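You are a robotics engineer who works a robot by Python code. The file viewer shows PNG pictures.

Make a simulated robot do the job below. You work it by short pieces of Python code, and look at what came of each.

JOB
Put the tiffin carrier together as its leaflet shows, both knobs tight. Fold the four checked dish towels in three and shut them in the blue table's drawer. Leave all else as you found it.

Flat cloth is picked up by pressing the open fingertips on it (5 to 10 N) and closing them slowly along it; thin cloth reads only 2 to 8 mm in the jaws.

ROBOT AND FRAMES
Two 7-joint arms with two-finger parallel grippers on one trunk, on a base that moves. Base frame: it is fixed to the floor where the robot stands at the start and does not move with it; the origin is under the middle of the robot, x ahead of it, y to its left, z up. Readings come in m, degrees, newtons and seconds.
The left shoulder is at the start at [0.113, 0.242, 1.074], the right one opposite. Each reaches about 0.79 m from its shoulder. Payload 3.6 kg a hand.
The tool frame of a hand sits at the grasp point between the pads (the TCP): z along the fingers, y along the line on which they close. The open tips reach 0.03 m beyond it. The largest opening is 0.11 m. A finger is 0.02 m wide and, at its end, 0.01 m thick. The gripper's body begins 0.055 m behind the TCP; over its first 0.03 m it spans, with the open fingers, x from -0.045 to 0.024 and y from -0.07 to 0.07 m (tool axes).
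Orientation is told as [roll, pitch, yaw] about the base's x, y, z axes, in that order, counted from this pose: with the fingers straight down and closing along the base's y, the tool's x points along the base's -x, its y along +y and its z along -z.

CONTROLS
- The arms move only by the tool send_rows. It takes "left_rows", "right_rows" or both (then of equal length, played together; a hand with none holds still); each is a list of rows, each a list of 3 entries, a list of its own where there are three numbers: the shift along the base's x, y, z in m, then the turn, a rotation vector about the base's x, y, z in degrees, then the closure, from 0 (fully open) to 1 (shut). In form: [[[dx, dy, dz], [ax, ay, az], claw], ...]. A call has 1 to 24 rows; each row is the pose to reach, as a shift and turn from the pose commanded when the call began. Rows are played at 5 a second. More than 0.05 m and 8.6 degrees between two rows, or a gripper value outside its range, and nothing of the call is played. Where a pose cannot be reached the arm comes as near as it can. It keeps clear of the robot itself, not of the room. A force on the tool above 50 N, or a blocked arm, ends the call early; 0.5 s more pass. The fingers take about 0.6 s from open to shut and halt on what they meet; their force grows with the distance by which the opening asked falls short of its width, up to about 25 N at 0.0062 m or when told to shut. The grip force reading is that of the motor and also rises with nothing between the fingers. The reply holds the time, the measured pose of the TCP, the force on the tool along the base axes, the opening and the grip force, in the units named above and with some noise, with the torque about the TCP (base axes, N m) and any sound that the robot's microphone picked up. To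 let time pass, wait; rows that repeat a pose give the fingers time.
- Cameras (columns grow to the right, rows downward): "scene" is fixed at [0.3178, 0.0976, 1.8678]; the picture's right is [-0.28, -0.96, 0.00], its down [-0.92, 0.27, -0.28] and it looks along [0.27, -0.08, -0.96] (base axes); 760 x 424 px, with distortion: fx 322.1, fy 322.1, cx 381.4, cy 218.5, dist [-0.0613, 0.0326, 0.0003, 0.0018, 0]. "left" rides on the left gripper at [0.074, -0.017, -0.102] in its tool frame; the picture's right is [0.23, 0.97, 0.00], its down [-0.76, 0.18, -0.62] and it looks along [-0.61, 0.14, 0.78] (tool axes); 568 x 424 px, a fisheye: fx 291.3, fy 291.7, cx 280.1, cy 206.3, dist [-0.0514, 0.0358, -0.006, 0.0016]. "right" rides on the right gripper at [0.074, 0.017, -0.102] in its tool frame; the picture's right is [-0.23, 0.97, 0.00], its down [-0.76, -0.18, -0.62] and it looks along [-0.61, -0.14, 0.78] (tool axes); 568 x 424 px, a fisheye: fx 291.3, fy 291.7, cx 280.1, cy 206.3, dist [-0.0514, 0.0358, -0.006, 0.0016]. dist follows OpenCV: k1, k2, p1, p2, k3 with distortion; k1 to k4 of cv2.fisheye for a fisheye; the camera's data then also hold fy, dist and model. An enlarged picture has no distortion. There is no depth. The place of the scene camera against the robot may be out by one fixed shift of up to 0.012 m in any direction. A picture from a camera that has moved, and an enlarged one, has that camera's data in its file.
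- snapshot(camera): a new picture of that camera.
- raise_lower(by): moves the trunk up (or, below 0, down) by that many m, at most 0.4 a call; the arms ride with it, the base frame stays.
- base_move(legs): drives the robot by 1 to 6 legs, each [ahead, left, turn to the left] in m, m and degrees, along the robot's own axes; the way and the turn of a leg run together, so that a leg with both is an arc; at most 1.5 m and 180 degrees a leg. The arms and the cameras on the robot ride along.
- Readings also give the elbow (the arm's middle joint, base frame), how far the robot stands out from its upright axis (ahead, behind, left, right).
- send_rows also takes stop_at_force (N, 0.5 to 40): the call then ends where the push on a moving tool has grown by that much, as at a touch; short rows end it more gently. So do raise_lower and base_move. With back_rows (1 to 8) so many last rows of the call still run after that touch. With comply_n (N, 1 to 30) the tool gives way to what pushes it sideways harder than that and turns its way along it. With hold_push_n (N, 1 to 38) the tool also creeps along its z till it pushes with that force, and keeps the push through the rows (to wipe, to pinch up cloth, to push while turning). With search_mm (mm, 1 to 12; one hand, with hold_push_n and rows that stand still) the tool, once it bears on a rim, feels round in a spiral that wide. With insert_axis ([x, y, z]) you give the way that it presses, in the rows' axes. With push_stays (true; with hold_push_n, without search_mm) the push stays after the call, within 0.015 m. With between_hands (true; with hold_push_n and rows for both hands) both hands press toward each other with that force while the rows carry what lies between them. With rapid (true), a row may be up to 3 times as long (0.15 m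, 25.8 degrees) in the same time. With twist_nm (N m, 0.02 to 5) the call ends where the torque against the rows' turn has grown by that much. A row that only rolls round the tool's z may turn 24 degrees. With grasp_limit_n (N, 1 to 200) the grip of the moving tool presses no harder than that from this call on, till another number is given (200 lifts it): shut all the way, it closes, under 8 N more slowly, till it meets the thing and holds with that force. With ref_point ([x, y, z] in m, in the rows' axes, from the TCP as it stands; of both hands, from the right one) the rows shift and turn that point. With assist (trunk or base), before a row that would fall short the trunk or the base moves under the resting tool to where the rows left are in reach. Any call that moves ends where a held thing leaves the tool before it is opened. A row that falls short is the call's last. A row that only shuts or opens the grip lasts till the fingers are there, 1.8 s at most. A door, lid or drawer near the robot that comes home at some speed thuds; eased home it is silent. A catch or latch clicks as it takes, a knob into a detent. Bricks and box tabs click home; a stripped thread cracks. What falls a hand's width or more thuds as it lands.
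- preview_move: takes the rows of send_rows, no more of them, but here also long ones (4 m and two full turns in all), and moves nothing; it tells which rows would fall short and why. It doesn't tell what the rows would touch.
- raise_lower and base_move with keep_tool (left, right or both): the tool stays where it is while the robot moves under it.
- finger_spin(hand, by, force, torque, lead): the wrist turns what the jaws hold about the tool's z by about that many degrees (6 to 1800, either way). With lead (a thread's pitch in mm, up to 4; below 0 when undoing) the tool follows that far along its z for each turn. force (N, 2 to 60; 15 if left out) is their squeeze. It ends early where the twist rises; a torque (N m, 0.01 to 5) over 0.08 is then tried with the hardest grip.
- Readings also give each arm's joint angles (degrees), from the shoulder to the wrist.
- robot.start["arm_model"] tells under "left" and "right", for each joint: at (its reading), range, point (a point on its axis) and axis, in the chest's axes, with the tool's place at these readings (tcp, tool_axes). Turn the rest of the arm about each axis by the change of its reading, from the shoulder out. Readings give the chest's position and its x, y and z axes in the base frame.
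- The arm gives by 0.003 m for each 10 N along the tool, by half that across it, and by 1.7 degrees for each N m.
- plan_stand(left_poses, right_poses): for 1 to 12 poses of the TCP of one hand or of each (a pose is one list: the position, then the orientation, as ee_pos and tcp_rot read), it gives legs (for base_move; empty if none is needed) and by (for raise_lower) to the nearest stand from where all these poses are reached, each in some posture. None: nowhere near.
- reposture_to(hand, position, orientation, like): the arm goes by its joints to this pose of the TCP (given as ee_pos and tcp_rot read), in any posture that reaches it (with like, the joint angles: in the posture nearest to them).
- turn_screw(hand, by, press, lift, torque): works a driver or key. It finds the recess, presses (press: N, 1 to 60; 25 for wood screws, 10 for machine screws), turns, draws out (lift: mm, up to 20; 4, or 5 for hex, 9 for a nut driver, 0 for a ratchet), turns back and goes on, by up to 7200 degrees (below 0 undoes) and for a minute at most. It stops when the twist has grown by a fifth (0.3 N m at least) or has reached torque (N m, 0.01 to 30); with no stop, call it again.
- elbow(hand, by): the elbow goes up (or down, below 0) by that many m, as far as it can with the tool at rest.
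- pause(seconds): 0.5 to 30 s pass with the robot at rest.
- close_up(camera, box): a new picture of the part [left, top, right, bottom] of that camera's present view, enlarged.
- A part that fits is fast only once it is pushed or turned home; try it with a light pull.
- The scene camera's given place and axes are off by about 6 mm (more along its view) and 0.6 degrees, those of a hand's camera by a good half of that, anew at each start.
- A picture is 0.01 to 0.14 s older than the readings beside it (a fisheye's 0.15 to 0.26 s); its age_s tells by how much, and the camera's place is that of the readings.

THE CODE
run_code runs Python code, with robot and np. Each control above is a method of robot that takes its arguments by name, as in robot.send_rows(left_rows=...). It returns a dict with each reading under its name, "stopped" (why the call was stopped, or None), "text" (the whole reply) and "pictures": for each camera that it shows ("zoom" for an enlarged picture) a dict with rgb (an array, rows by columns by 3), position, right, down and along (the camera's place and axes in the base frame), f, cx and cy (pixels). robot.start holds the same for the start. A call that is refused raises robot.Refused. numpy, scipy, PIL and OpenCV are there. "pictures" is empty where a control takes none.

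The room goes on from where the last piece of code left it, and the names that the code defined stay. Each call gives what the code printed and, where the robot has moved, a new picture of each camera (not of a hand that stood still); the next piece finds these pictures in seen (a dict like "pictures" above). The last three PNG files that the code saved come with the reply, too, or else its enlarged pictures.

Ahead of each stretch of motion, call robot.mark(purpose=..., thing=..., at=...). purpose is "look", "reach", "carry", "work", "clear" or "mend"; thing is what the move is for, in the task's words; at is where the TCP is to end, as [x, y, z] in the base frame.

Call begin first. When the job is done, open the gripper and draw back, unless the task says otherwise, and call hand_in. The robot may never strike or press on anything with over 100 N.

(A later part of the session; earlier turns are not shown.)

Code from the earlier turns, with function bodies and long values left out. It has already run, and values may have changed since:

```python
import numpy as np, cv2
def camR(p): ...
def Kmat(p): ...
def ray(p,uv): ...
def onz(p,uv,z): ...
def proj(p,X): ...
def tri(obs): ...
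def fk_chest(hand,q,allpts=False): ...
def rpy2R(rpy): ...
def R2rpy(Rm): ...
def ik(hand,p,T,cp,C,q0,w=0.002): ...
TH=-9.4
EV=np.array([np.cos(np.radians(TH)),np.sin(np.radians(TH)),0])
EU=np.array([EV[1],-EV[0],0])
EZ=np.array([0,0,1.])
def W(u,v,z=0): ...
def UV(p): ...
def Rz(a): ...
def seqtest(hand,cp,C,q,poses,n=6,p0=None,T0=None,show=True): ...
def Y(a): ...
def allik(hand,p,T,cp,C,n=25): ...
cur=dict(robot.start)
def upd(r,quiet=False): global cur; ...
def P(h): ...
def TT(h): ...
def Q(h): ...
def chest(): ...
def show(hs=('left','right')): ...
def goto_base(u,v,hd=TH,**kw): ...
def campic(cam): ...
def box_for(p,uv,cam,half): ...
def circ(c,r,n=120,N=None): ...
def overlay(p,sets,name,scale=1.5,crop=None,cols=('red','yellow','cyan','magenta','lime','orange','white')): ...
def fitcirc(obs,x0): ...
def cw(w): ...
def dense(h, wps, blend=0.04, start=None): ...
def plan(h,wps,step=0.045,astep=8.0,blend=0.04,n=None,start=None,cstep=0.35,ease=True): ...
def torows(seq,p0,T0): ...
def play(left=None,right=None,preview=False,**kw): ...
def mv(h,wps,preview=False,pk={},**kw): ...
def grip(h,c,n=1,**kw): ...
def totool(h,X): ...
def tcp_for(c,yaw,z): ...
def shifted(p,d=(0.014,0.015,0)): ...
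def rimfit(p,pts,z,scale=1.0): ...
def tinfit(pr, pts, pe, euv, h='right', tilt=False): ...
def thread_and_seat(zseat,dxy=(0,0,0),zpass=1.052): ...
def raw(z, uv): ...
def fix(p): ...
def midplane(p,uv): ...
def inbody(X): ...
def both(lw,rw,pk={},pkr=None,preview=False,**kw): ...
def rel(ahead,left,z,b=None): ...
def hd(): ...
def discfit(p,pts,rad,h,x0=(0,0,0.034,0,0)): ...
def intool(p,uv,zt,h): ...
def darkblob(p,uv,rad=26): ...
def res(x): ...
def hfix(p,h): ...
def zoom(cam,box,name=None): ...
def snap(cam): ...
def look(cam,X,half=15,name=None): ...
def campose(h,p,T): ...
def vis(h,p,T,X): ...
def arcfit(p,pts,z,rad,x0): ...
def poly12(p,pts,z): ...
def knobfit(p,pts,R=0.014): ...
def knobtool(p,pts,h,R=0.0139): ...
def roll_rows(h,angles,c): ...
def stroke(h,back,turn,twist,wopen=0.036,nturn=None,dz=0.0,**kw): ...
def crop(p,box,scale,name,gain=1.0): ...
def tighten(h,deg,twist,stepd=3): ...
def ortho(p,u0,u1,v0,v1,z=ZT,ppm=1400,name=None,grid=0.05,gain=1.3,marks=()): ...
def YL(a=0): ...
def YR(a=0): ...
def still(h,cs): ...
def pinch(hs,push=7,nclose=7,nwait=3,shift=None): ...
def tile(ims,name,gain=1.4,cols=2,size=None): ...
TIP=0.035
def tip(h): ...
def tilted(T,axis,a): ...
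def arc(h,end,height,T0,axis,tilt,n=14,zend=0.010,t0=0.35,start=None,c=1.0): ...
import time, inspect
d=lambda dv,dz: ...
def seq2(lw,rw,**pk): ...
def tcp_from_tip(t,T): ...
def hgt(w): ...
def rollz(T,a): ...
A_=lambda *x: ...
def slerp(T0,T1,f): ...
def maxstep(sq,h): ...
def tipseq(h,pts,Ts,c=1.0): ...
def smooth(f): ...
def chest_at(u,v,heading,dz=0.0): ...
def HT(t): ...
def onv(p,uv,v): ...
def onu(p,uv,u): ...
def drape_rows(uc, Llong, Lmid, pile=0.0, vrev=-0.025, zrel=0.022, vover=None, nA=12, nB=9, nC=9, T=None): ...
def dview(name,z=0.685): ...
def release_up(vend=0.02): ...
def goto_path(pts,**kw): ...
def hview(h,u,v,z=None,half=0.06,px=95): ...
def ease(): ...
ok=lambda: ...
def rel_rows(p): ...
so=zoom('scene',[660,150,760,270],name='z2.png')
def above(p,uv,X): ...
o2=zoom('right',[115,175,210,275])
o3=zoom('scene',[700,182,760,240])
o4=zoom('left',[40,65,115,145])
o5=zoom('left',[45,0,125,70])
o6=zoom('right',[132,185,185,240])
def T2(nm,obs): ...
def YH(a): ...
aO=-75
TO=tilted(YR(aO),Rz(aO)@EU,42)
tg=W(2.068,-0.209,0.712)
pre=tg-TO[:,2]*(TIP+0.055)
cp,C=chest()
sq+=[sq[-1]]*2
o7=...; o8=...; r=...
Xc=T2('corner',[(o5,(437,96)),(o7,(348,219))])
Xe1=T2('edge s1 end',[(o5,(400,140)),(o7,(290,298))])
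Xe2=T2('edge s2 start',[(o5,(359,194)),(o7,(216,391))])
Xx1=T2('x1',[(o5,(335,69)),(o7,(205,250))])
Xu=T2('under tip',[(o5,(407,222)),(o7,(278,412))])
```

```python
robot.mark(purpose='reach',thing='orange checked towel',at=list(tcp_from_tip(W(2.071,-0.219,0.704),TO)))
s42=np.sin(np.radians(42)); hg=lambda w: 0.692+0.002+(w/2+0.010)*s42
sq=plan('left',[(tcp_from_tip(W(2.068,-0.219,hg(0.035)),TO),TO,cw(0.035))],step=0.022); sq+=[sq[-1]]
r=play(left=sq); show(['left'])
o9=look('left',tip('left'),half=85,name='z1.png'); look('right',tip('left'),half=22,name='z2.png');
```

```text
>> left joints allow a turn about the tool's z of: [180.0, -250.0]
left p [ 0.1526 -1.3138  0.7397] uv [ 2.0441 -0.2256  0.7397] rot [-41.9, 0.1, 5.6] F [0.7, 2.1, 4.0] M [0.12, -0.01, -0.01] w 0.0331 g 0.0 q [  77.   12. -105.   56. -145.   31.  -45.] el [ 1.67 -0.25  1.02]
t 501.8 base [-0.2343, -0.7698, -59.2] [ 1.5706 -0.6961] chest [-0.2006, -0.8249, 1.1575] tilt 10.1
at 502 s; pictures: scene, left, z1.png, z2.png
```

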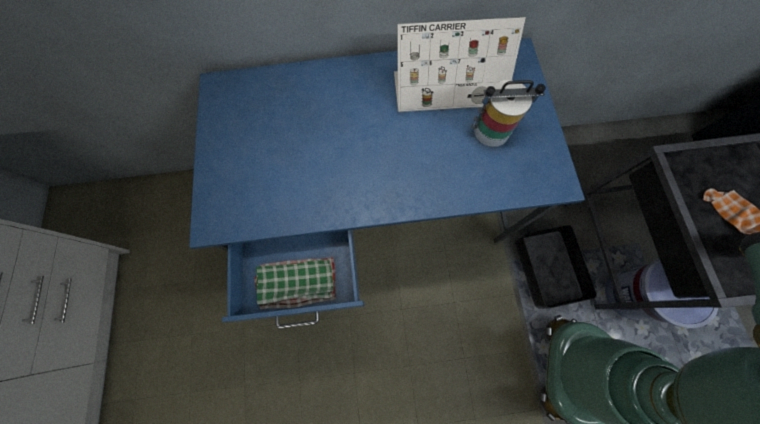

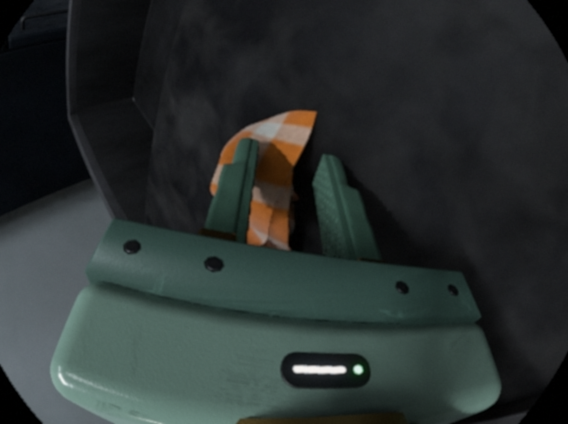

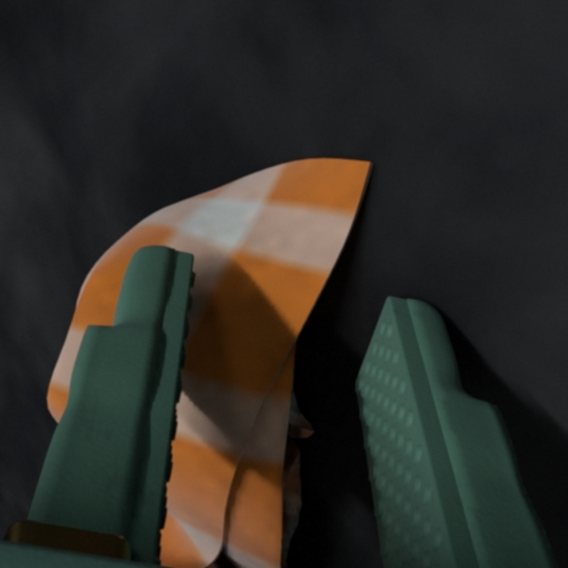

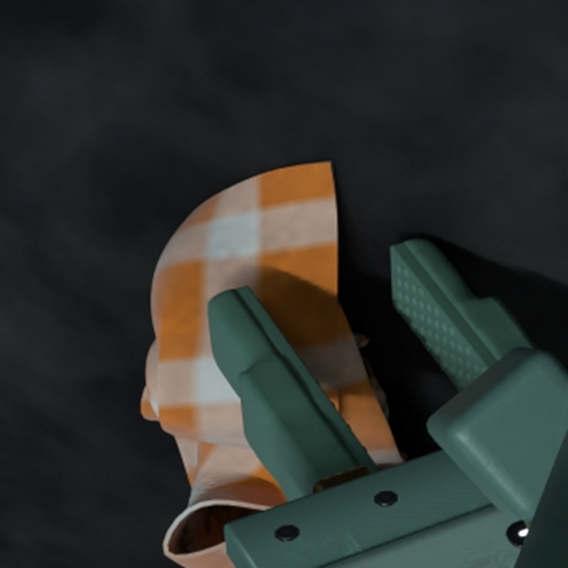

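```python
o10=look('right',tip('left'),half=22)
t_=tip('left'); print('tip',np.round(UV(t_),4))
fw=Rz(aO)@EV; sd=Rz(aO)@EU
for nm,pa,pb in [('corner',(371,162),(331,161)),('edge s.021',(330,270),(337,243)),('x1',(222,222),(233,233))]:
    X=T2(nm,[(o9,pa),(o10,pb)]); X2=onz(o9,A_(*pa),0.698)
    print('   fw,side,up',np.round([(X-t_)@fw,(X-t_)@sd,X[2]-t_[2]],4),' on z .698',np.round([(X2-t_)@fw,(X2-t_)@sd],4))
X2=onz(o9,A_(312,432),0.695); print('under tip',np.round([(X2-t_)@fw,(X2-t_)@sd],4))
```

```text
tip [ 2.0667 -0.2196  0.7136]
corner [ 2.0698 -0.2476  0.7003] [0.004 0.004]
   fw,side,up [-0.0043  0.0279 -0.0134]  on z .698 [0.0013 0.0248]
edge s.021 [ 2.0604 -0.236   0.7141] [0.0034 0.0034]
   fw,side,up [-0.0103  0.0142  0.0004]  on z .698 [0.0026 0.003 ]
x1 [ 2.0824 -0.2286  0.7158] [0.0035 0.0035]
   fw,side,up [0.0128 0.0128 0.0021]  on z .698 [ 0.0306 -0.0006]
under tip [-0.0035 -0.0338]
at 502 s; pictures: 670_zoom.png
```

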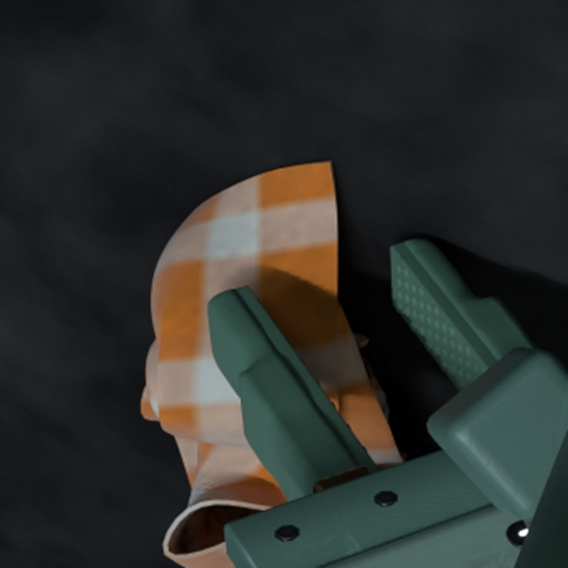

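```python
sq=[]
for f_,s_,z_,w in [(0.004,0.005,0.0015,0.033),(0.009,0.008,0.0015,0.033),(0.010,0.008,-0.002,0.022),(0.011,0.008,-0.005,0.011),(0.011,0.008,-0.007,0.0),(0.011,0.008,-0.007,0.0),(0.011,0.008,-0.007,0.0)]:
    sq.append((tcp_from_tip(t_+fw*f_+sd*s_+EZ*z_,TO),TO,cw(w)))
r=play(left=sq); show(['left'])
tile([look('left',tip('left'),half=85),look('right',tip('left'),half=22)],'z1.png',gain=1.2)
```

```text
>> left joints allow a turn about the tool's z of: [170.0, -260.0]
left p [ 0.1459 -1.3269  0.731 ] uv [ 2.0581 -0.23    0.731 ] rot [-42.0, 0.0, 5.5] F [0.4, -0.4, 0.0] M [0.04, 0.04, -0.03] w 0.0022 g 2.3 q [  76.    8. -105.   49. -140.   29.  -48.] el [ 1.68 -0.26  1.02]
t 503.2 base [-0.2343, -0.7699, -59.2] [ 1.5707 -0.6961] chest [-0.2006, -0.8257, 1.1573] tilt 10.1
at 503 s; pictures: scene, left, z1.png
```

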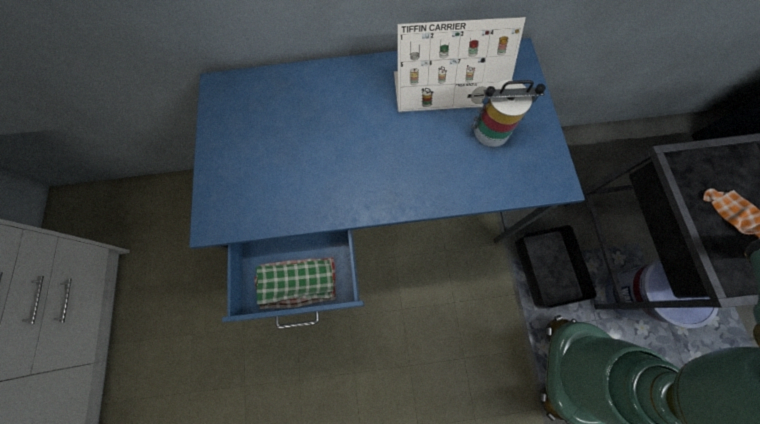

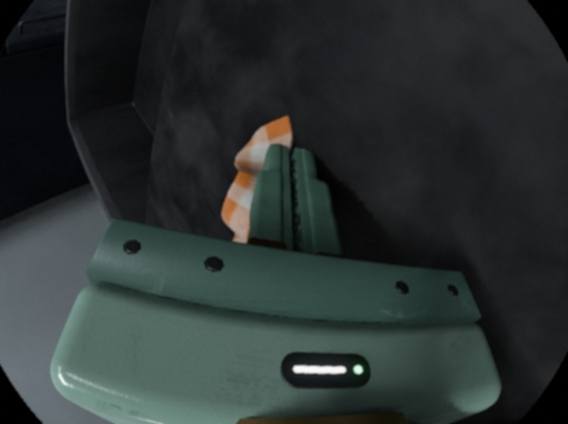

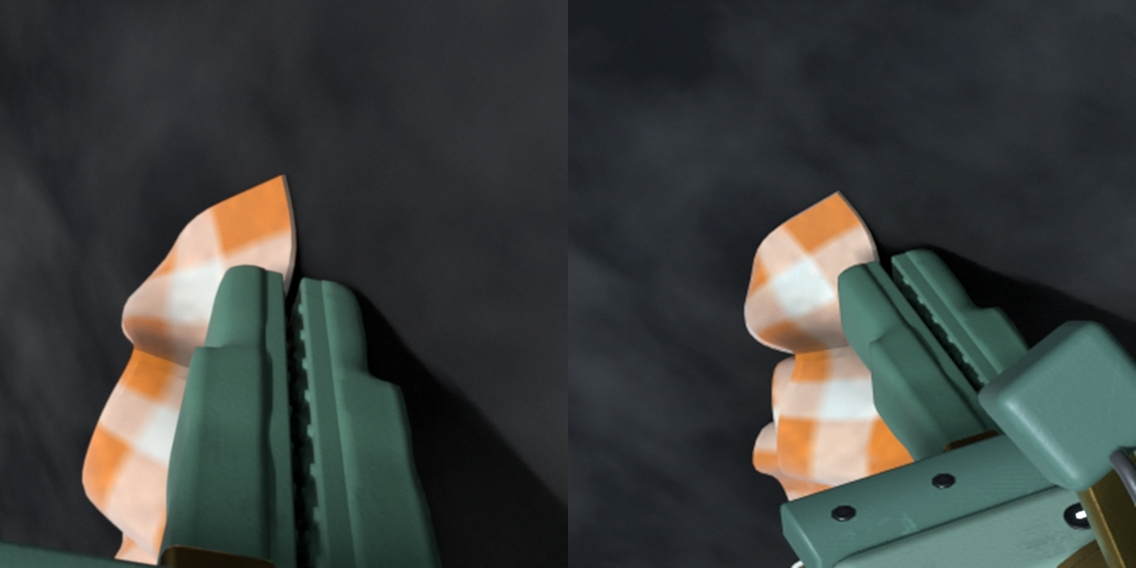

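```python
p=P('left')
r=play(left=[(p,TO,1.0),(p,TO,1.0)],grasp_limit_n=18); show(['left'])
robot.mark(purpose='carry',thing='orange checked towel',at=list(W(1.95,-0.24,1.3)))
sq=plan('left',[(p+EZ*0.06-fw*0.005,TO,1.0)],n=4); sq+=[sq[-1]]
r=play(left=sq); show(['left'])
tile([look('left',tip('left'),half=85),look('right',tip('left'),half=30)],'z1.png',gain=1.2)
```

```text
>> left joints allow a turn about the tool's z of: [170.0, -260.0]
left p [ 0.146  -1.327   0.7312] uv [ 2.0582 -0.2299  0.7312] rot [-41.9, 0.0, 5.5] F [-0.1, -0.1, -0.1] M [-0.01, 0.0, 0.01] w 0.0019 g 15.3 q [  76.    8. -106.   49. -140.   29.  -48.] el [ 1.68 -0.26  1.02]
t 504.4 base [-0.2343, -0.7699, -59.2] [ 1.5707 -0.6961] chest [-0.2006, -0.8258, 1.1573] tilt 10.1
  >> left joints allow a turn about the tool's z of: [180.0, -250.0]
left p [ 0.1452 -1.3216  0.7907] uv [ 2.053  -0.2316  0.7907] rot [-41.9, 0.0, 5.5] F [0.4, -0.5, 0.0] M [0.05, 0.03, -0.01] w 0.0019 g 15.6 q [  84.   14. -107.   65. -144.   37.  -44.] el [ 1.67 -0.23  1.06]
t 505.6 base [-0.2343, -0.7699, -59.2] [ 1.5707 -0.6961] chest [-0.2005, -0.826, 1.1569] tilt 10.1
at 506 s; pictures: scene, left, z1.png
```

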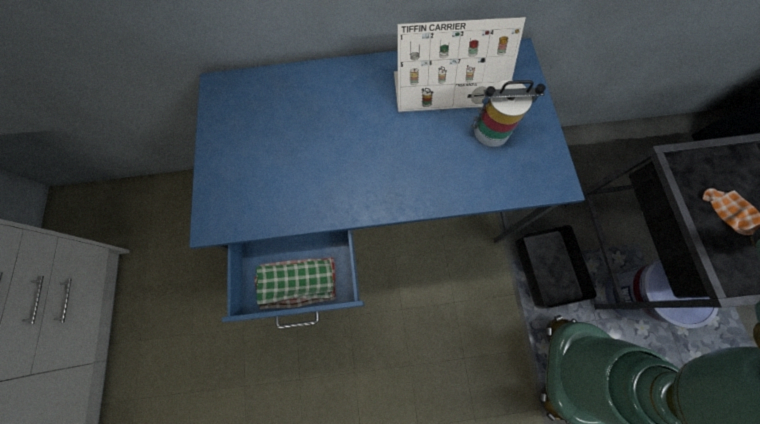

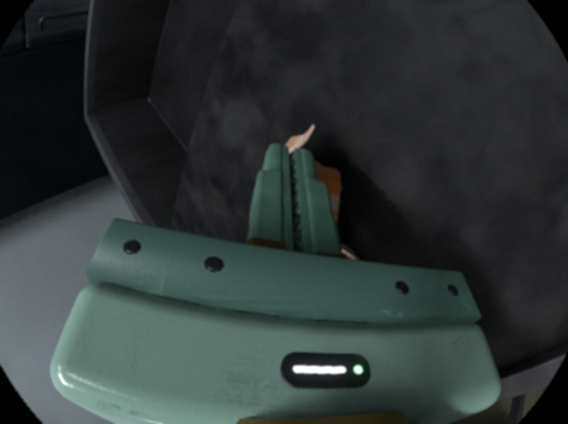

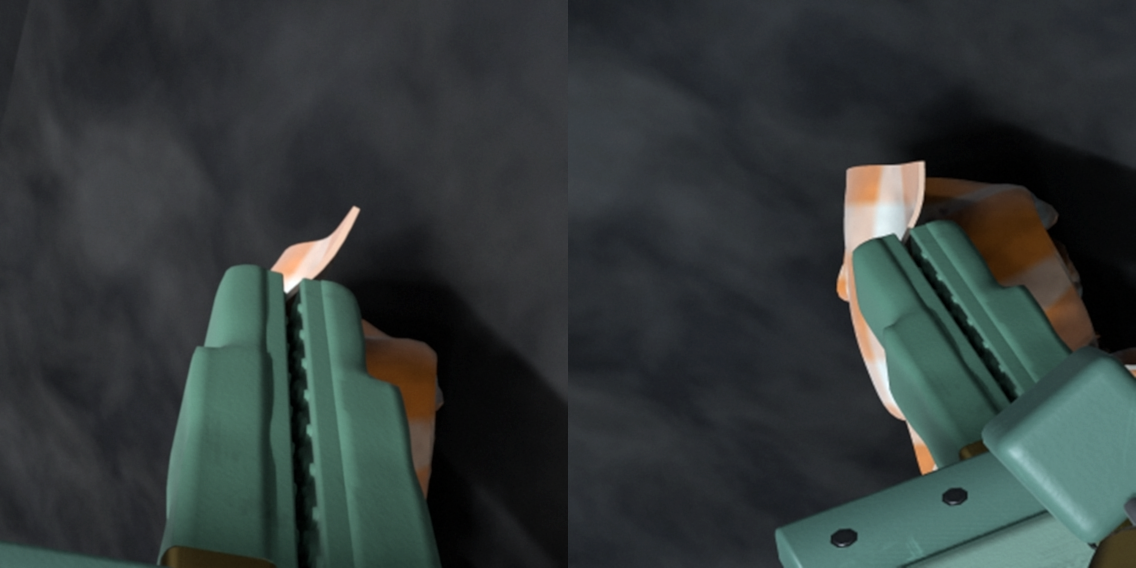

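```python
TO2=tilted(YR(-62),Rz(-62)@EU,48)
wps=[(tcp_from_tip(W(2.03,-0.20,0.92),TO),TO,1.0),(tcp_from_tip(W(1.98,-0.25,1.25),TO2),TO2,1.0)]
cp,C=chest(); seqtest('left',cp,C,Q('left'),[(str(i),w[0],w[1]) for i,w in enumerate(wps)])
sq=plan('left',wps,step=0.035)
r=play(left=sq,preview=True)
if 'every row' in r['text']:
    r=play(left=sq); show()
```

```text
0        [ 103.   30. -107.   90. -134.   51.  -51.] e 0.0000 0.0 worst 0.0000 elbow [ 1.61 -0.17  1.16]
1        [ 140.   28.  -97.   95. -118.   85.  -56.] e 0.0000 0.0 worst 0.0000 elbow [ 1.57 -0.22  1.34]
PREVIEW every row is in reach
  >> left joints allow a turn about the tool's z of: [120.0, -250.0]
left p [ 0.1299 -1.2225  1.274 ] uv [ 1.9577 -0.2629  1.274 ] rot [-48.1, -0.3, 18.9] F [0.2, -0.6, -0.7] M [0.03, 0.02, 0.01] w 0.0019 g 15.8 q [ 140.   28.  -96.   95. -119.   86.  -56.] el [ 1.57 -0.22  1.34]
right p [-0.1529 -1.1881  1.0196] uv [ 1.97   -0.5475  1.0196] rot [0.3, -0.2, 30.9] F [0.5, -0.2, -0.5] M [0.02, 0.08, 0.01] w 0.0334 g 0.0 q [ 114.   41.  -95.  124. -112.  106.  138.] el [ 2.1  -0.81  1.22]
t 509.3 base [-0.2343, -0.7699, -59.2] [ 1.5707 -0.6961] chest [-0.2008, -0.8258, 1.1573] tilt 10.1
at 509 s; pictures: scene, left
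```

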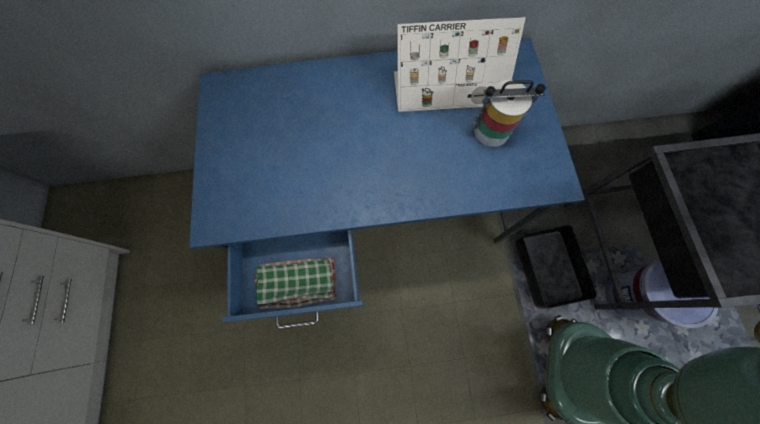

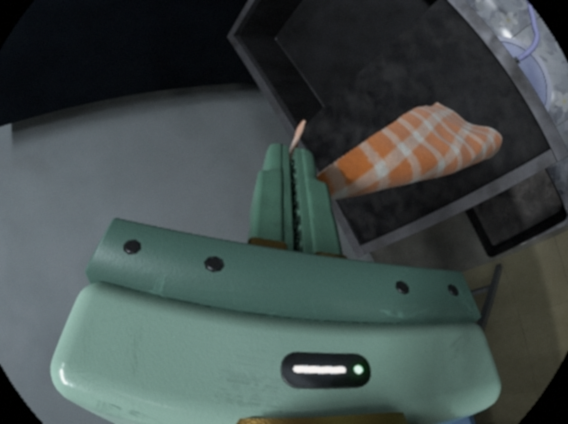

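```python
time.sleep(3.4)
tl=tip('left')
q1=look('left',tl-EZ*0.25,half=110); q2=snap('right'); q3=zoom('scene',[660,100,760,260])
tile([q1],'z1.png',gain=1.2,cols=1); tile([q2],'z2.png',gain=1.3,cols=1); tile([q3],'z3.png',gain=1.3,cols=1)
print(np.round(proj(q2,tl-EZ*0.25)),np.round(proj(q3,tl-EZ*0.25)))
```

```text
[163. 358.] [986. 360.]
at 513 s; pictures: z1.png, z2.png, z3.png
```

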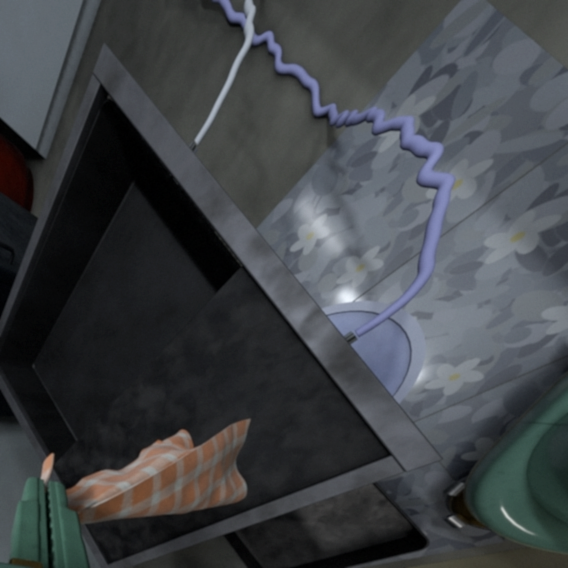

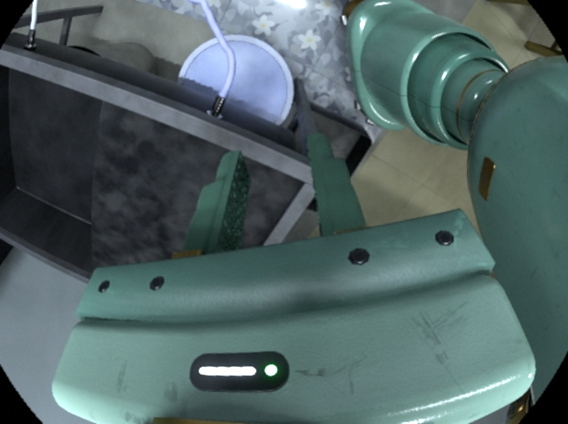

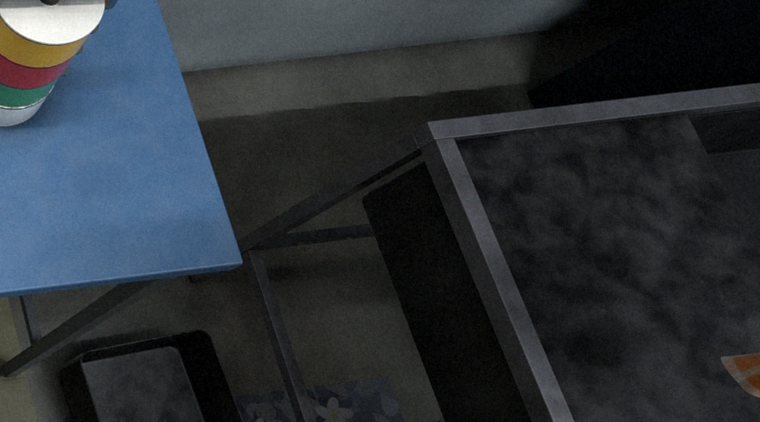

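```python
time.sleep(3.4)
q1=zoom('left',[310,70,520,230]); q4=zoom('left',[380,80,480,180])
tile([q1,q4],'z1.png',gain=1.3)
```

```text
at 516 s; pictures: z1.png
```

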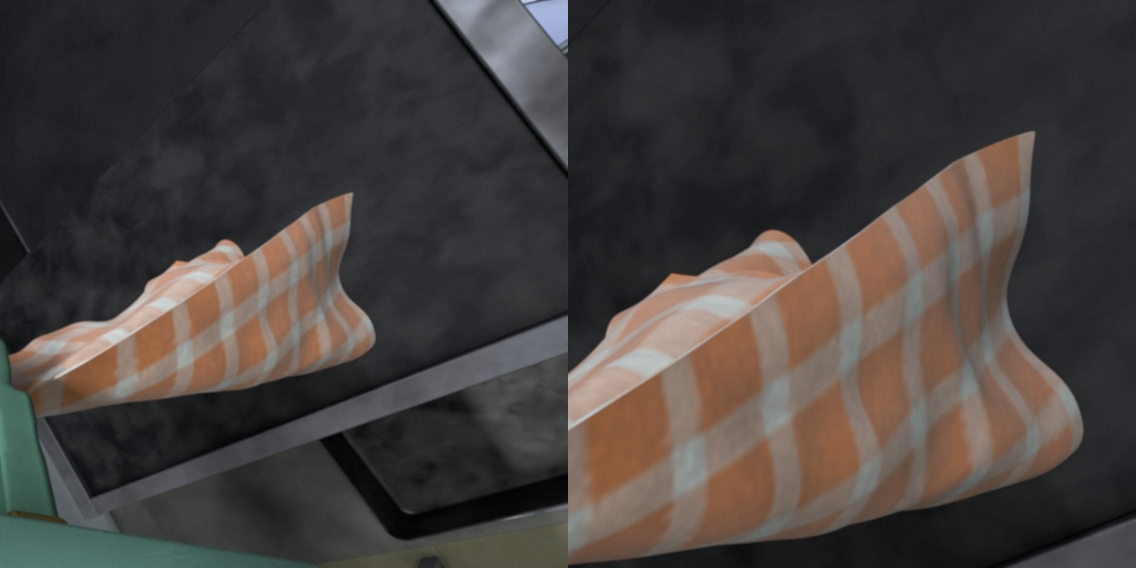

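```python
hdn=cur['robot x, y, heading'][2]; Rb=Rz(hdn-TH)
TLy=Rb@tilted(tilted(YR(0),EU,45),EZ,-80)
print('z',np.round([(Rb.T@TLy)[:,2]@EU,(Rb.T@TLy)[:,2]@EV,TLy[2,2]],2))
TRy=Rb@tilted(YR(0),EV,80)
print(np.round(UV(rel(0.50,0.01,1.345)),3))
lw=[(tcp_from_tip(rel(0.51,0.01,1.345),TLy),TLy,1.0)]; rw=[(tcp_from_tip(rel(0.49,-0.16,1.11),TRy),TRy,cw(0.035))]
cp,C=chest(); seqtest('left',cp,C,Q('left'),[('l',lw[0][0],TLy)]); seqtest('right',cp,C,Q('right'),[('r',rw[0][0],TRy)])
a,b=seq2(lw,rw,astep=6.5)
r=play(left=a,right=b,preview=True)
if 'every row' in r['text']:
    robot.mark(purpose='carry',thing='orange checked towel',at=list(W(0.30,-0.02,1.37)))
    r=play(left=a,right=b); show()
    if not r['stopped'] and cur['left_gripper_width']>0.001:
        r=goto_path([(1.0,-0.66,TH-15),(0.33,-0.55,TH)]); print(r['stopped']); show()
```

```text
z [ 0.7   0.12 -0.71]
[ 1.946 -0.366  1.345]
l        [ 134.   23.  -77.   66.  -81.  101. -142.] e 0.0000 0.0 worst 0.0000 elbow [ 1.6  -0.23  1.33]
r        [ 78.  65. -62. 100. -45.  70.  87.] e 0.0000 0.0 worst 0.0000 elbow [ 2.08 -0.94  1.11]
PREVIEW every row is in reach
  >> left joints allow a turn about the tool's z of: [30.0, -340.0]
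  >> right joints allow a turn about the tool's z of: [90.0, -270.0]
left p [ 0.0543 -1.1864  1.3692] uv [ 1.9345 -0.3434  1.3692] rot [-45.3, 0.3, -49.2] F [-0.1, -0.1, -0.2] M [0.06, 0.0, 0.02] w 0.0019 g 15.4 q [ 135.   23.  -78.   66.  -79.  100. -142.] el [ 1.6  -0.23  1.33]
right p [-0.1506 -1.2907  1.116 ] uv [ 2.0708 -0.5285  1.116 ] rot [-0.4, -80.0, 31.0] F [3.3, -0.3, 0.4] M [-0.01, 0.38, 0.36] w 0.0334 g 0.0 q [ 77.  65. -60. 101. -45.  70.  88.] el [ 2.08 -0.94  1.11]
t 520.2 base [-0.2343, -0.7699, -59.2] [ 1.5707 -0.6961] chest [-0.2007, -0.8258, 1.1573] tilt 10.1
None
left p [0.622  0.3875 1.3692] uv [ 0.289  -0.0403  1.3692] rot [-45.4, 0.3, -0.1] F [0.4, -0.1, -0.8] M [-0.03, 0.05, -0.03] w 0.0019 g 15.5 q [ 135.   23.  -78.   66.  -79.  100. -142.] el [-0.01 -0.22  1.33]
right p [0.5659 0.1635 1.1157] uv [ 0.5191 -0.0591  1.1157] rot [0.1, -79.9, 79.6] F [2.2, 2.4, 0.4] M [-0.31, 0.23, 0.33] w 0.0334 g 0.2 q [ 77.  65. -60. 101. -46.  70.  88.] el [ 0.83 -0.32  1.11]
t 527.5 base [0.1183, 0.441, -9.8] [ 0.3185 -0.546 ] chest [0.1821, 0.4299, 1.1571] tilt 10.2
at 528 s; pictures: scene, right, left
```

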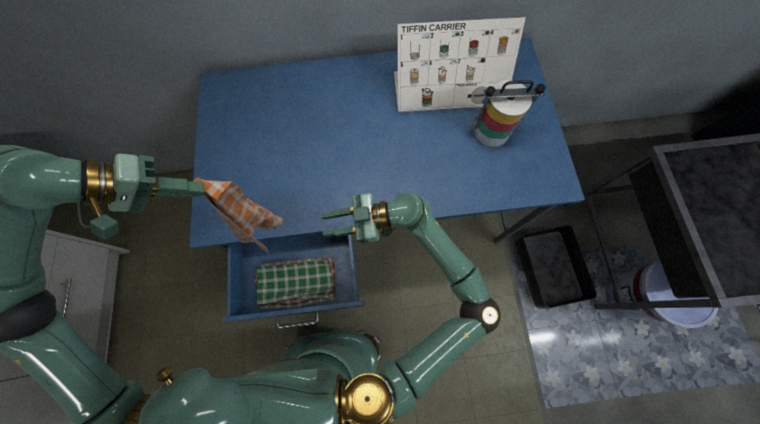

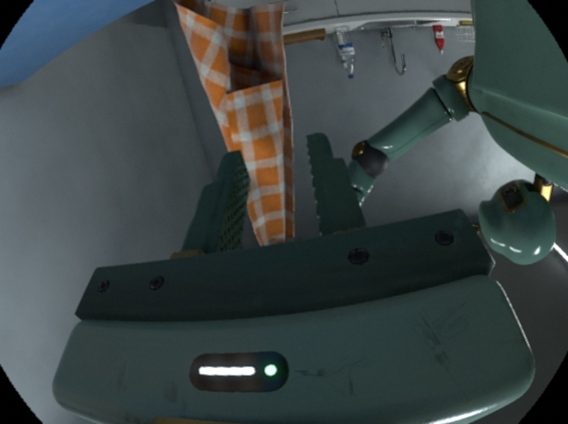

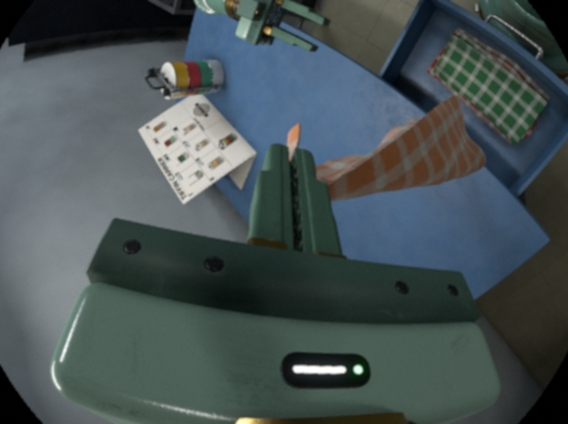

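```python
time.sleep(3.4)
Bn=tip('left')-EZ*0.25+EU*0.03
k1=zoom('right',[170,20,330,200]); k2=zoom('left',[350,85,470,200]); k3=look('scene',Bn,half=32)
tile([k1,k2],'z1.png',gain=1.4); tile([k3],'z2.png',gain=1.6,cols=1)
```

```text
at 531 s; pictures: z1.png, z2.png
```

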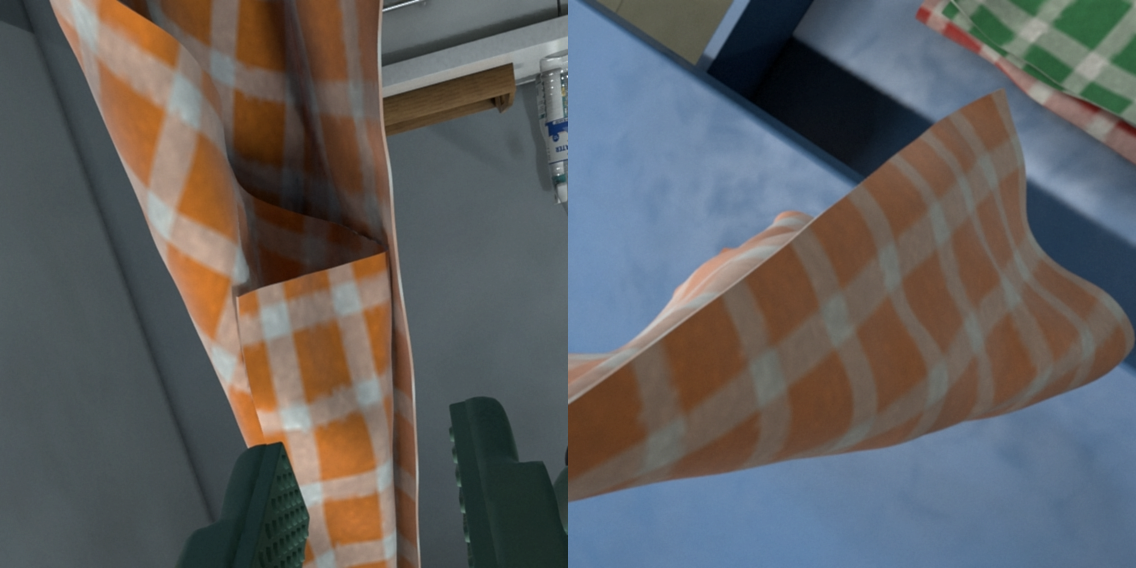

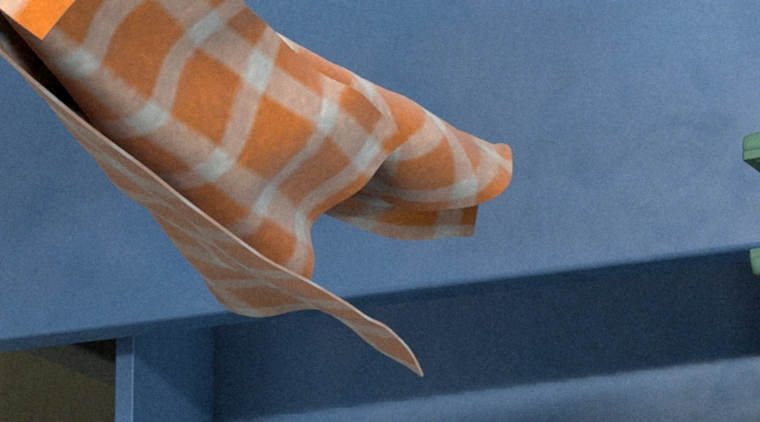

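```python
time.sleep(3)
k1=zoom('right',[195,45,305,165]); k3=look('scene',tip('left')-EZ*0.23+EU*0.03,half=20); k2=zoom('left',[355,105,425,175])
tile([k1,k2],'z1.png',gain=1.4); tile([k3],'z2.png',gain=1.6,cols=1)
print(UV(tip('left')),UV(k1['position']))
```

```text
[ 0.3136 -0.0364  1.3446] [ 0.6315 -0.0795  1.0628]
at 534 s; pictures: z1.png, z2.png
```

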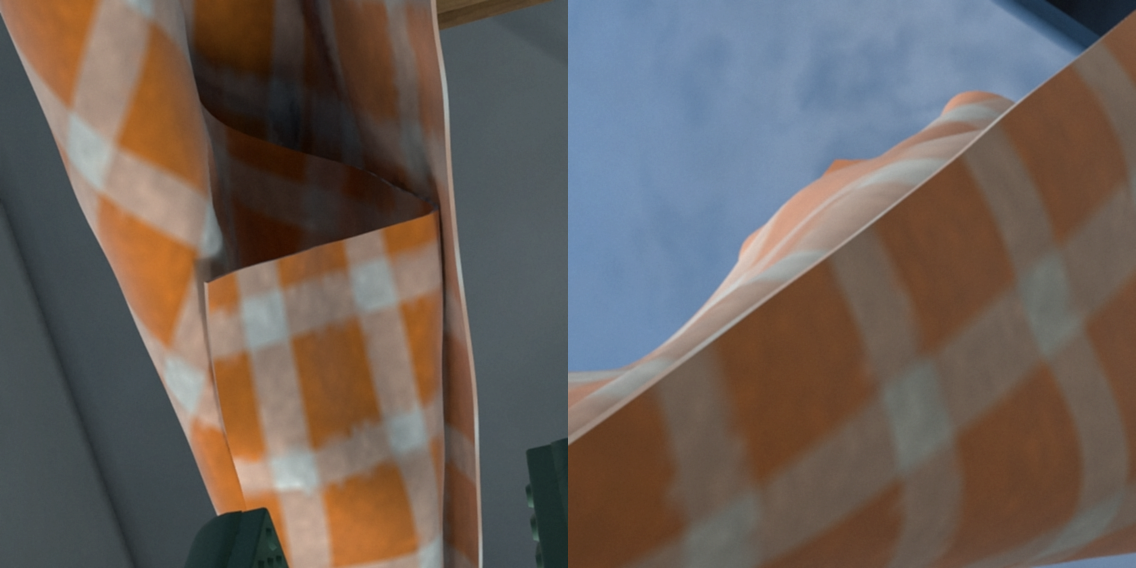

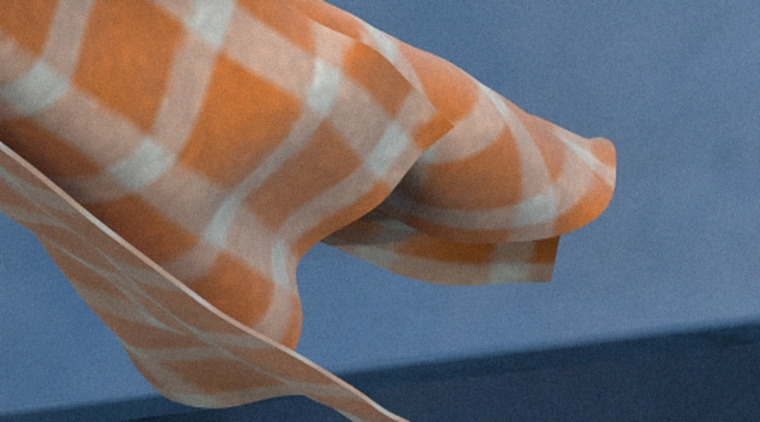

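```python
XB=T2('B',[(k1,(205,283)),(k3,(453,125))])
T2('B 3',[(k1,(205,283)),(k3,(453,125)),(k2,(835-568,160))])
Xa=T2('x11',[(k1,(264,317)),(k3,(385,150))])
Xb=T2('x21',[(k1,(371,286)),(k3,(282,265))])
Xc=T2('x12',[(k1,(294,470)),(k3,(323,83))])
Xd=T2('x22',[(k1,(406,433)),(k3,(222,225))])
Xe=T2('fold',[(k1,(435,212)),(k3,(296,349))])
Xf=T2('lobe x',[(k1,(88,152)),(k3,(535,208))])
Xg=T2('lobe x2',[(k1,(185,385)),(k3,(375,40))])
Xh=T2('lobe x3',[(k1,(210,240)),(k3,(420,165))])
print([round(float(np.linalg.norm(p-q)),4) for p,q in [(XB,Xa),(Xa,Xb),(Xa,Xc),(Xb,Xd),(Xc,Xd)]])
```

```text
B [ 0.3501 -0.0049  1.0811] [0.0007 0.0007]
B 3 [ 0.3548 -0.0064  1.083 ] [0.0023 0.004  0.0039]
x11 [ 0.3372 -0.0135  1.0929] [0.0006 0.0006]
x21 [ 0.3123 -0.0392  1.0941] [0.0013 0.0013]
x12 [ 0.337  -0.0094  1.1324] [0.0001 0.0001]
x22 [ 0.314  -0.0399  1.1339] [0.0017 0.0017]
fold [ 0.3103 -0.0584  1.0808] [0.0003 0.0003]
lobe x [ 0.3622 -0.0049  1.0466] [0.0137 0.0137]
lobe x2 [0.3394 0.011  1.1042] [0.0006 0.0006]
lobe x3 [ 0.339  -0.0088  1.0721] [0.0031 0.0031]
[0.0195, 0.0359, 0.0396, 0.0398, 0.0382]
at 534 s; pictures: none, as the robot has not moved
```

```python
ay=17; TB3=tilted(tilted(YR(0),EV,80),EZ,ay)
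ad=-(Rz(ay)@EU); yd=Rz(ay)@EV; E0=W(0.349,-0.003,1.099); c=cw(0.035)
pt=lambda dp,y: tcp_from_tip(E0+ad*dp+yd*y-EZ*dp*0.17,TB3)
robot.mark(purpose='reach',thing='orange checked towel, second corner',at=list(pt(0.026,-0.009)))
sq=plan('right',[(pt(-0.022,-0.026),TB3,c)],step=0.035)
for dp,y in [(-0.014,-0.018),(-0.007,-0.011),(0.004,-0.010),(0.015,-0.009),(0.025,-0.009),(0.025,-0.009),(0.025,-0.009)]: sq.append((pt(dp,y),TB3,c))
r=play(right=sq,preview=True)
if 'every row' in r['text']:
    r=play(right=sq); show(['right'])
    k1=look('right',tip('right'),half=75); k3=look('scene',tip('right'),half=22)
    tile([k1],'z1.png',gain=1.4,cols=1); tile([k3],'z2.png',gain=1.7,cols=1)
```

```text
PREVIEW every row is in reach
  >> right joints allow a turn about the tool's z of: [140.0, -260.0]
right p [0.6403 0.3101 1.1012] uv [ 0.3623 -0.0096  1.1012] rot [-1.0, -80.0, 98.6] F [2.4, 1.9, 0.5] M [-0.29, 0.2, 0.46] w 0.0334 g 0.1 q [ 85.  31. -68.  75. -55.  83.  81.] el [ 0.7  -0.19  1.09]
t 536.9 base [0.1182, 0.4405, -9.8] [ 0.319 -0.546] chest [0.1812, 0.4287, 1.1574] tilt 10.1
at 537 s; pictures: scene, right, z1.png, z2.png
```

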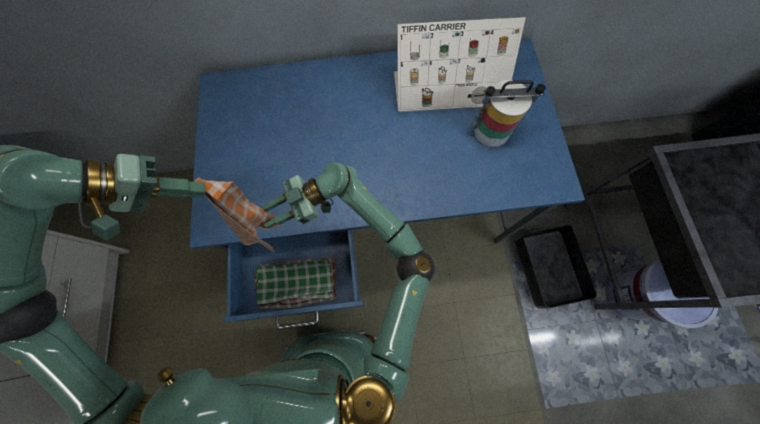

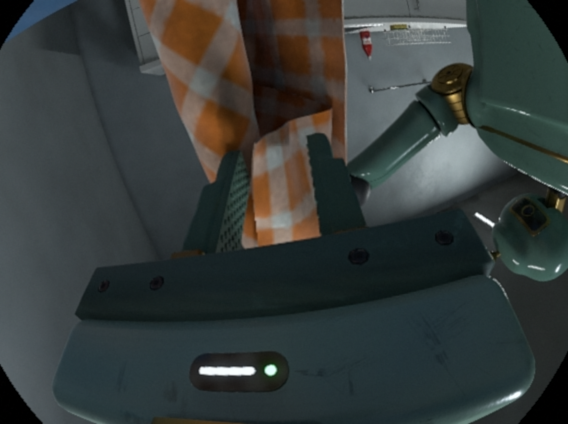

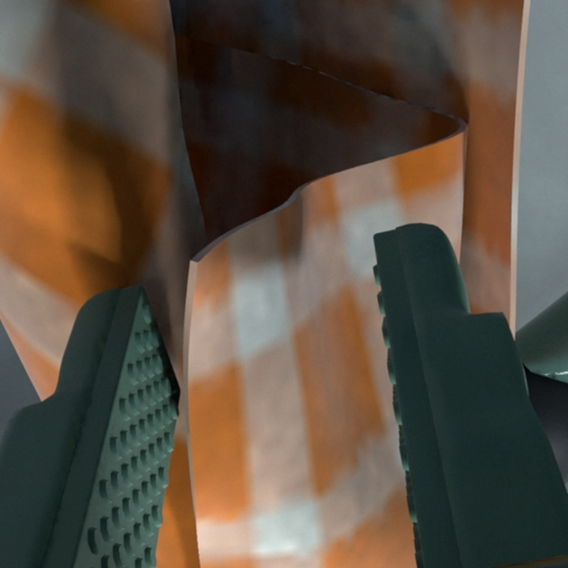

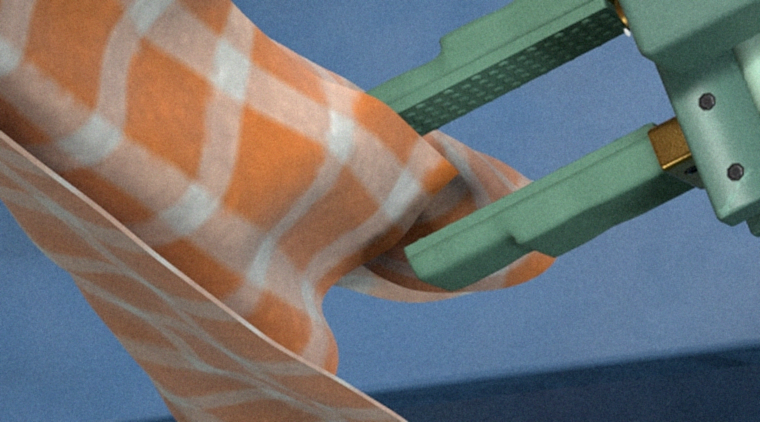

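```python
r=play(right=[(pt(0.028,-0.008),TB3,cw(0.018)),(pt(0.029,-0.007),TB3,1.0),(pt(0.029,-0.007),TB3,1.0)],grasp_limit_n=18); show(['right'])
TLf=tilted(tilted(YR(0),EV,-35),EU,10); TRf=tilted(YR(0),EU,10)
tl0,tr0=tip('left'),tip('right'); TL0,TR0=TT('left'),TT('right')
d0=tr0-tl0; L0=np.linalg.norm(d0); ph0=np.arctan2(d0[2],d0@EU); dv0=d0@EV
n=18; a=[];b=[]
for s in np.linspace(0,1,n+1)[1:]:
    f=0.5*s+0.5*smooth(s)
    tl=tl0+(W(0.174,-0.08,1.345)-tl0)*f; tl[2]=tl0[2]+(1.225-tl0[2])*f**2
    ph=ph0*(1-f)+np.radians(-0.5)*f; Ln=(L0-0.003)+(0.247-L0+0.003)*f-0.02*np.sin(np.pi*f)
    tr=tl+Ln*(np.cos(ph)*EU+np.sin(ph)*EZ)+EV*dv0*(1-f)
    Tl,Tr=slerp(TL0,TLf,f),slerp(TR0,TRf,f)
    a.append((tcp_from_tip(tl,Tl),Tl,1.0)); b.append((tcp_from_tip(tr,Tr),Tr,1.0))
print(L0,maxstep(a,'left'),maxstep(b,'right'))
r=play(left=a,right=b,preview=True)
if 'every row' in r['text'] and cur['right_gripper_width']>0.0005 and cur['right_grasp_force']>2 and max(maxstep(a,'left')[1],maxstep(b,'right')[1])<8.5:
    robot.mark(purpose='work',thing='orange checked towel, spreading it',at=list(b[-1][0]))
    r=play(left=a,right=b); show()
```

```text
>> right joints allow a turn about the tool's z of: [130.0, -260.0]
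right p [0.6436 0.3161 1.0999] uv [ 0.3559 -0.0074  1.0999] rot [1.9, -80.1, 95.8] F [2.3, 2.0, 0.8] M [-0.34, 0.2, 0.45] w 0.0019 g 20.0 q [ 85.  30. -68.  74. -55.  83.  81.] el [ 0.7  -0.19  1.09]
t 540.5 base [0.1182, 0.4405, -9.8] [ 0.319 -0.546] chest [0.1813, 0.4289, 1.1574] tilt 10.1
0.25167007529897617 (np.float64(0.0141), np.float64(5.3)) (np.float64(0.0148), np.float64(5.8))
PREVIEW every row is in reach
  >> left joints allow a turn about the tool's z of: [100.0, -240.0]
  >> right joints allow a turn about the tool's z of: [60.0, -280.0]
left p [0.6001 0.528  1.2528] uv [ 0.1539 -0.0849  1.2528] rot [-12.2, 34.4, 73.4] F [-0.3, -2.4, 0.1] M [-0.09, 0.06, -0.04] w 0.0019 g 15.4 q [131.  52. -84. 100. -82.  98. -66.] el [-0.15 -0.28  1.27]
right p [0.5545 0.265  1.2578] uv [ 0.4208 -0.0869  1.2578] rot [-10.1, 0.0, 80.8] F [1.1, 2.6, -1.1] M [0.01, 0.09, 0.01] w 0.0019 g 15.6 q [146.  24. -98.  88. -99. 121. 112.] el [ 0.66 -0.26  1.36]
t 544.6 base [0.1182, 0.4405, -9.8] [ 0.319 -0.546] chest [0.1812, 0.4289, 1.1574] tilt 10.1
at 545 s; pictures: scene, right, left
```

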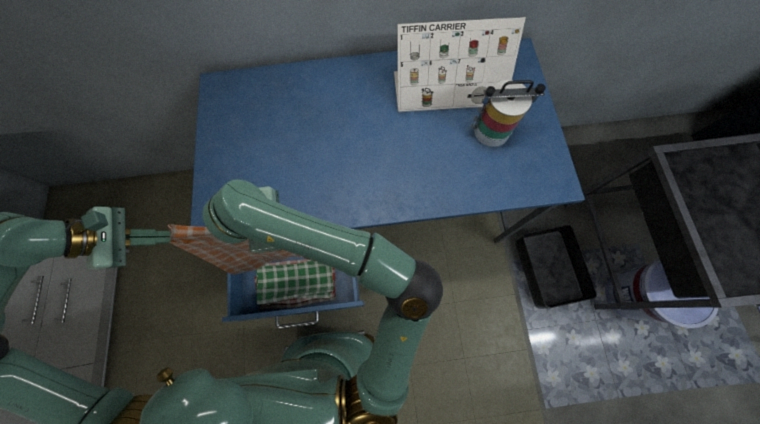

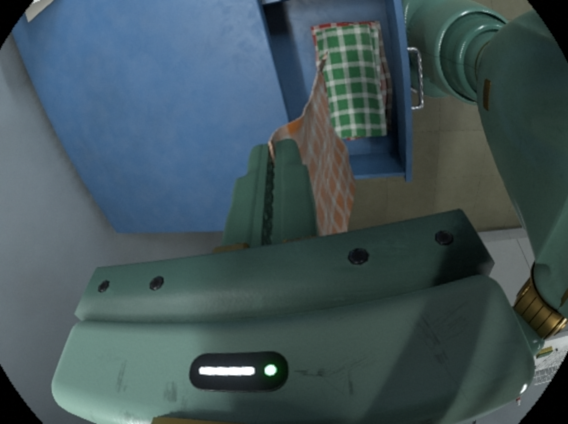

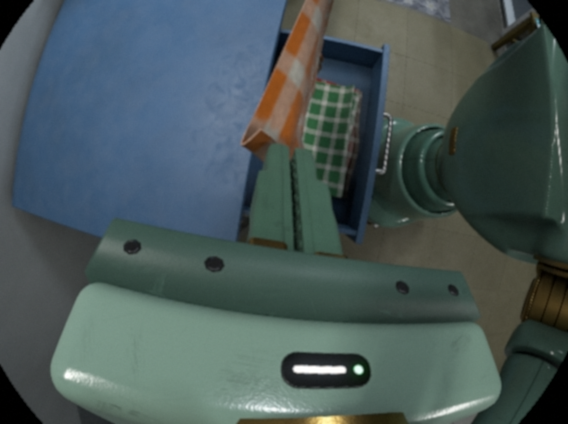

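```python
time.sleep(3.4)
m1=zoom('right',[240,20,400,240]); m2=zoom('scene',[150,205,340,300]); m3=zoom('left',[210,0,370,190])
tile([m3,m1],'z1.png',gain=1.4); tile([m2],'z2.png',gain=1.6,cols=1)
print(UV(tip('left')),UV(tip('right')))
```

```text
[ 0.174  -0.08    1.2246] [ 0.4208 -0.0808  1.2233]
at 548 s; pictures: z1.png, z2.png
```

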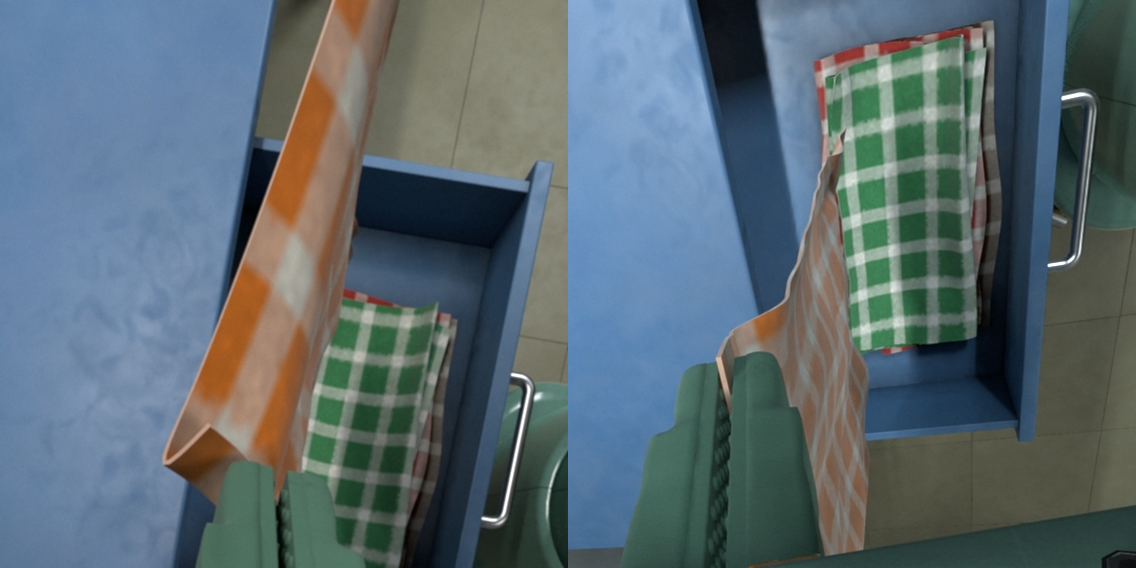

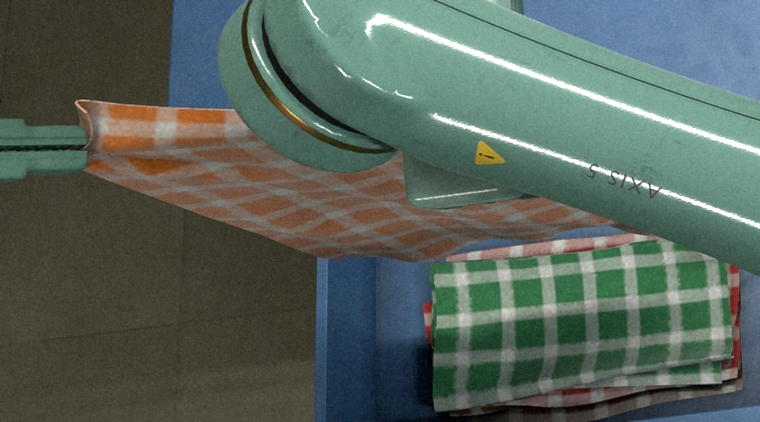

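```python
T2('green FR',[(m3,(438,304)),(m1,(962-568,36))])
T2('green FL',[(m1,(977-568,338)),(m2,(434,411))])
T2('green BL',[(m1,(862-568,351)),(m2,(432,263))])
for v_ in (-0.08,-0.09,-0.10): print('left bottom',np.round(UV(onv(m2,A_(440,261),v_)),3))
T2('right bottom',[(m1,(845-568,132)),(m3,(358,226))])
T2('left bottom',[(m1,(868-568,365)),(m2,(440,261))])
for u_ in (0.43,0.44): print(np.round(UV(onu(m1,A_(845-568,132),u_)),3))
```

```text
green FR [ 0.4395 -0.1814  0.7266] [0.0022 0.0022]
green FL [ 0.1569 -0.1977  0.6889] [0.0019 0.0019]
green BL [ 0.176  -0.0705  0.7301] [0.0025 0.0025]
left bottom [ 0.206 -0.08   0.795]
left bottom [ 0.226 -0.09   0.847]
left bottom [ 0.245 -0.1    0.9  ]
right bottom [ 0.4168 -0.0913  0.8838] [0.0009 0.0009]
left bottom [ 0.2225 -0.0872  0.8439] [0.0026 0.0026]
[ 0.43  -0.096  0.966]
[ 0.44  -0.1    1.029]
at 548 s; pictures: none, as the robot has not moved
```

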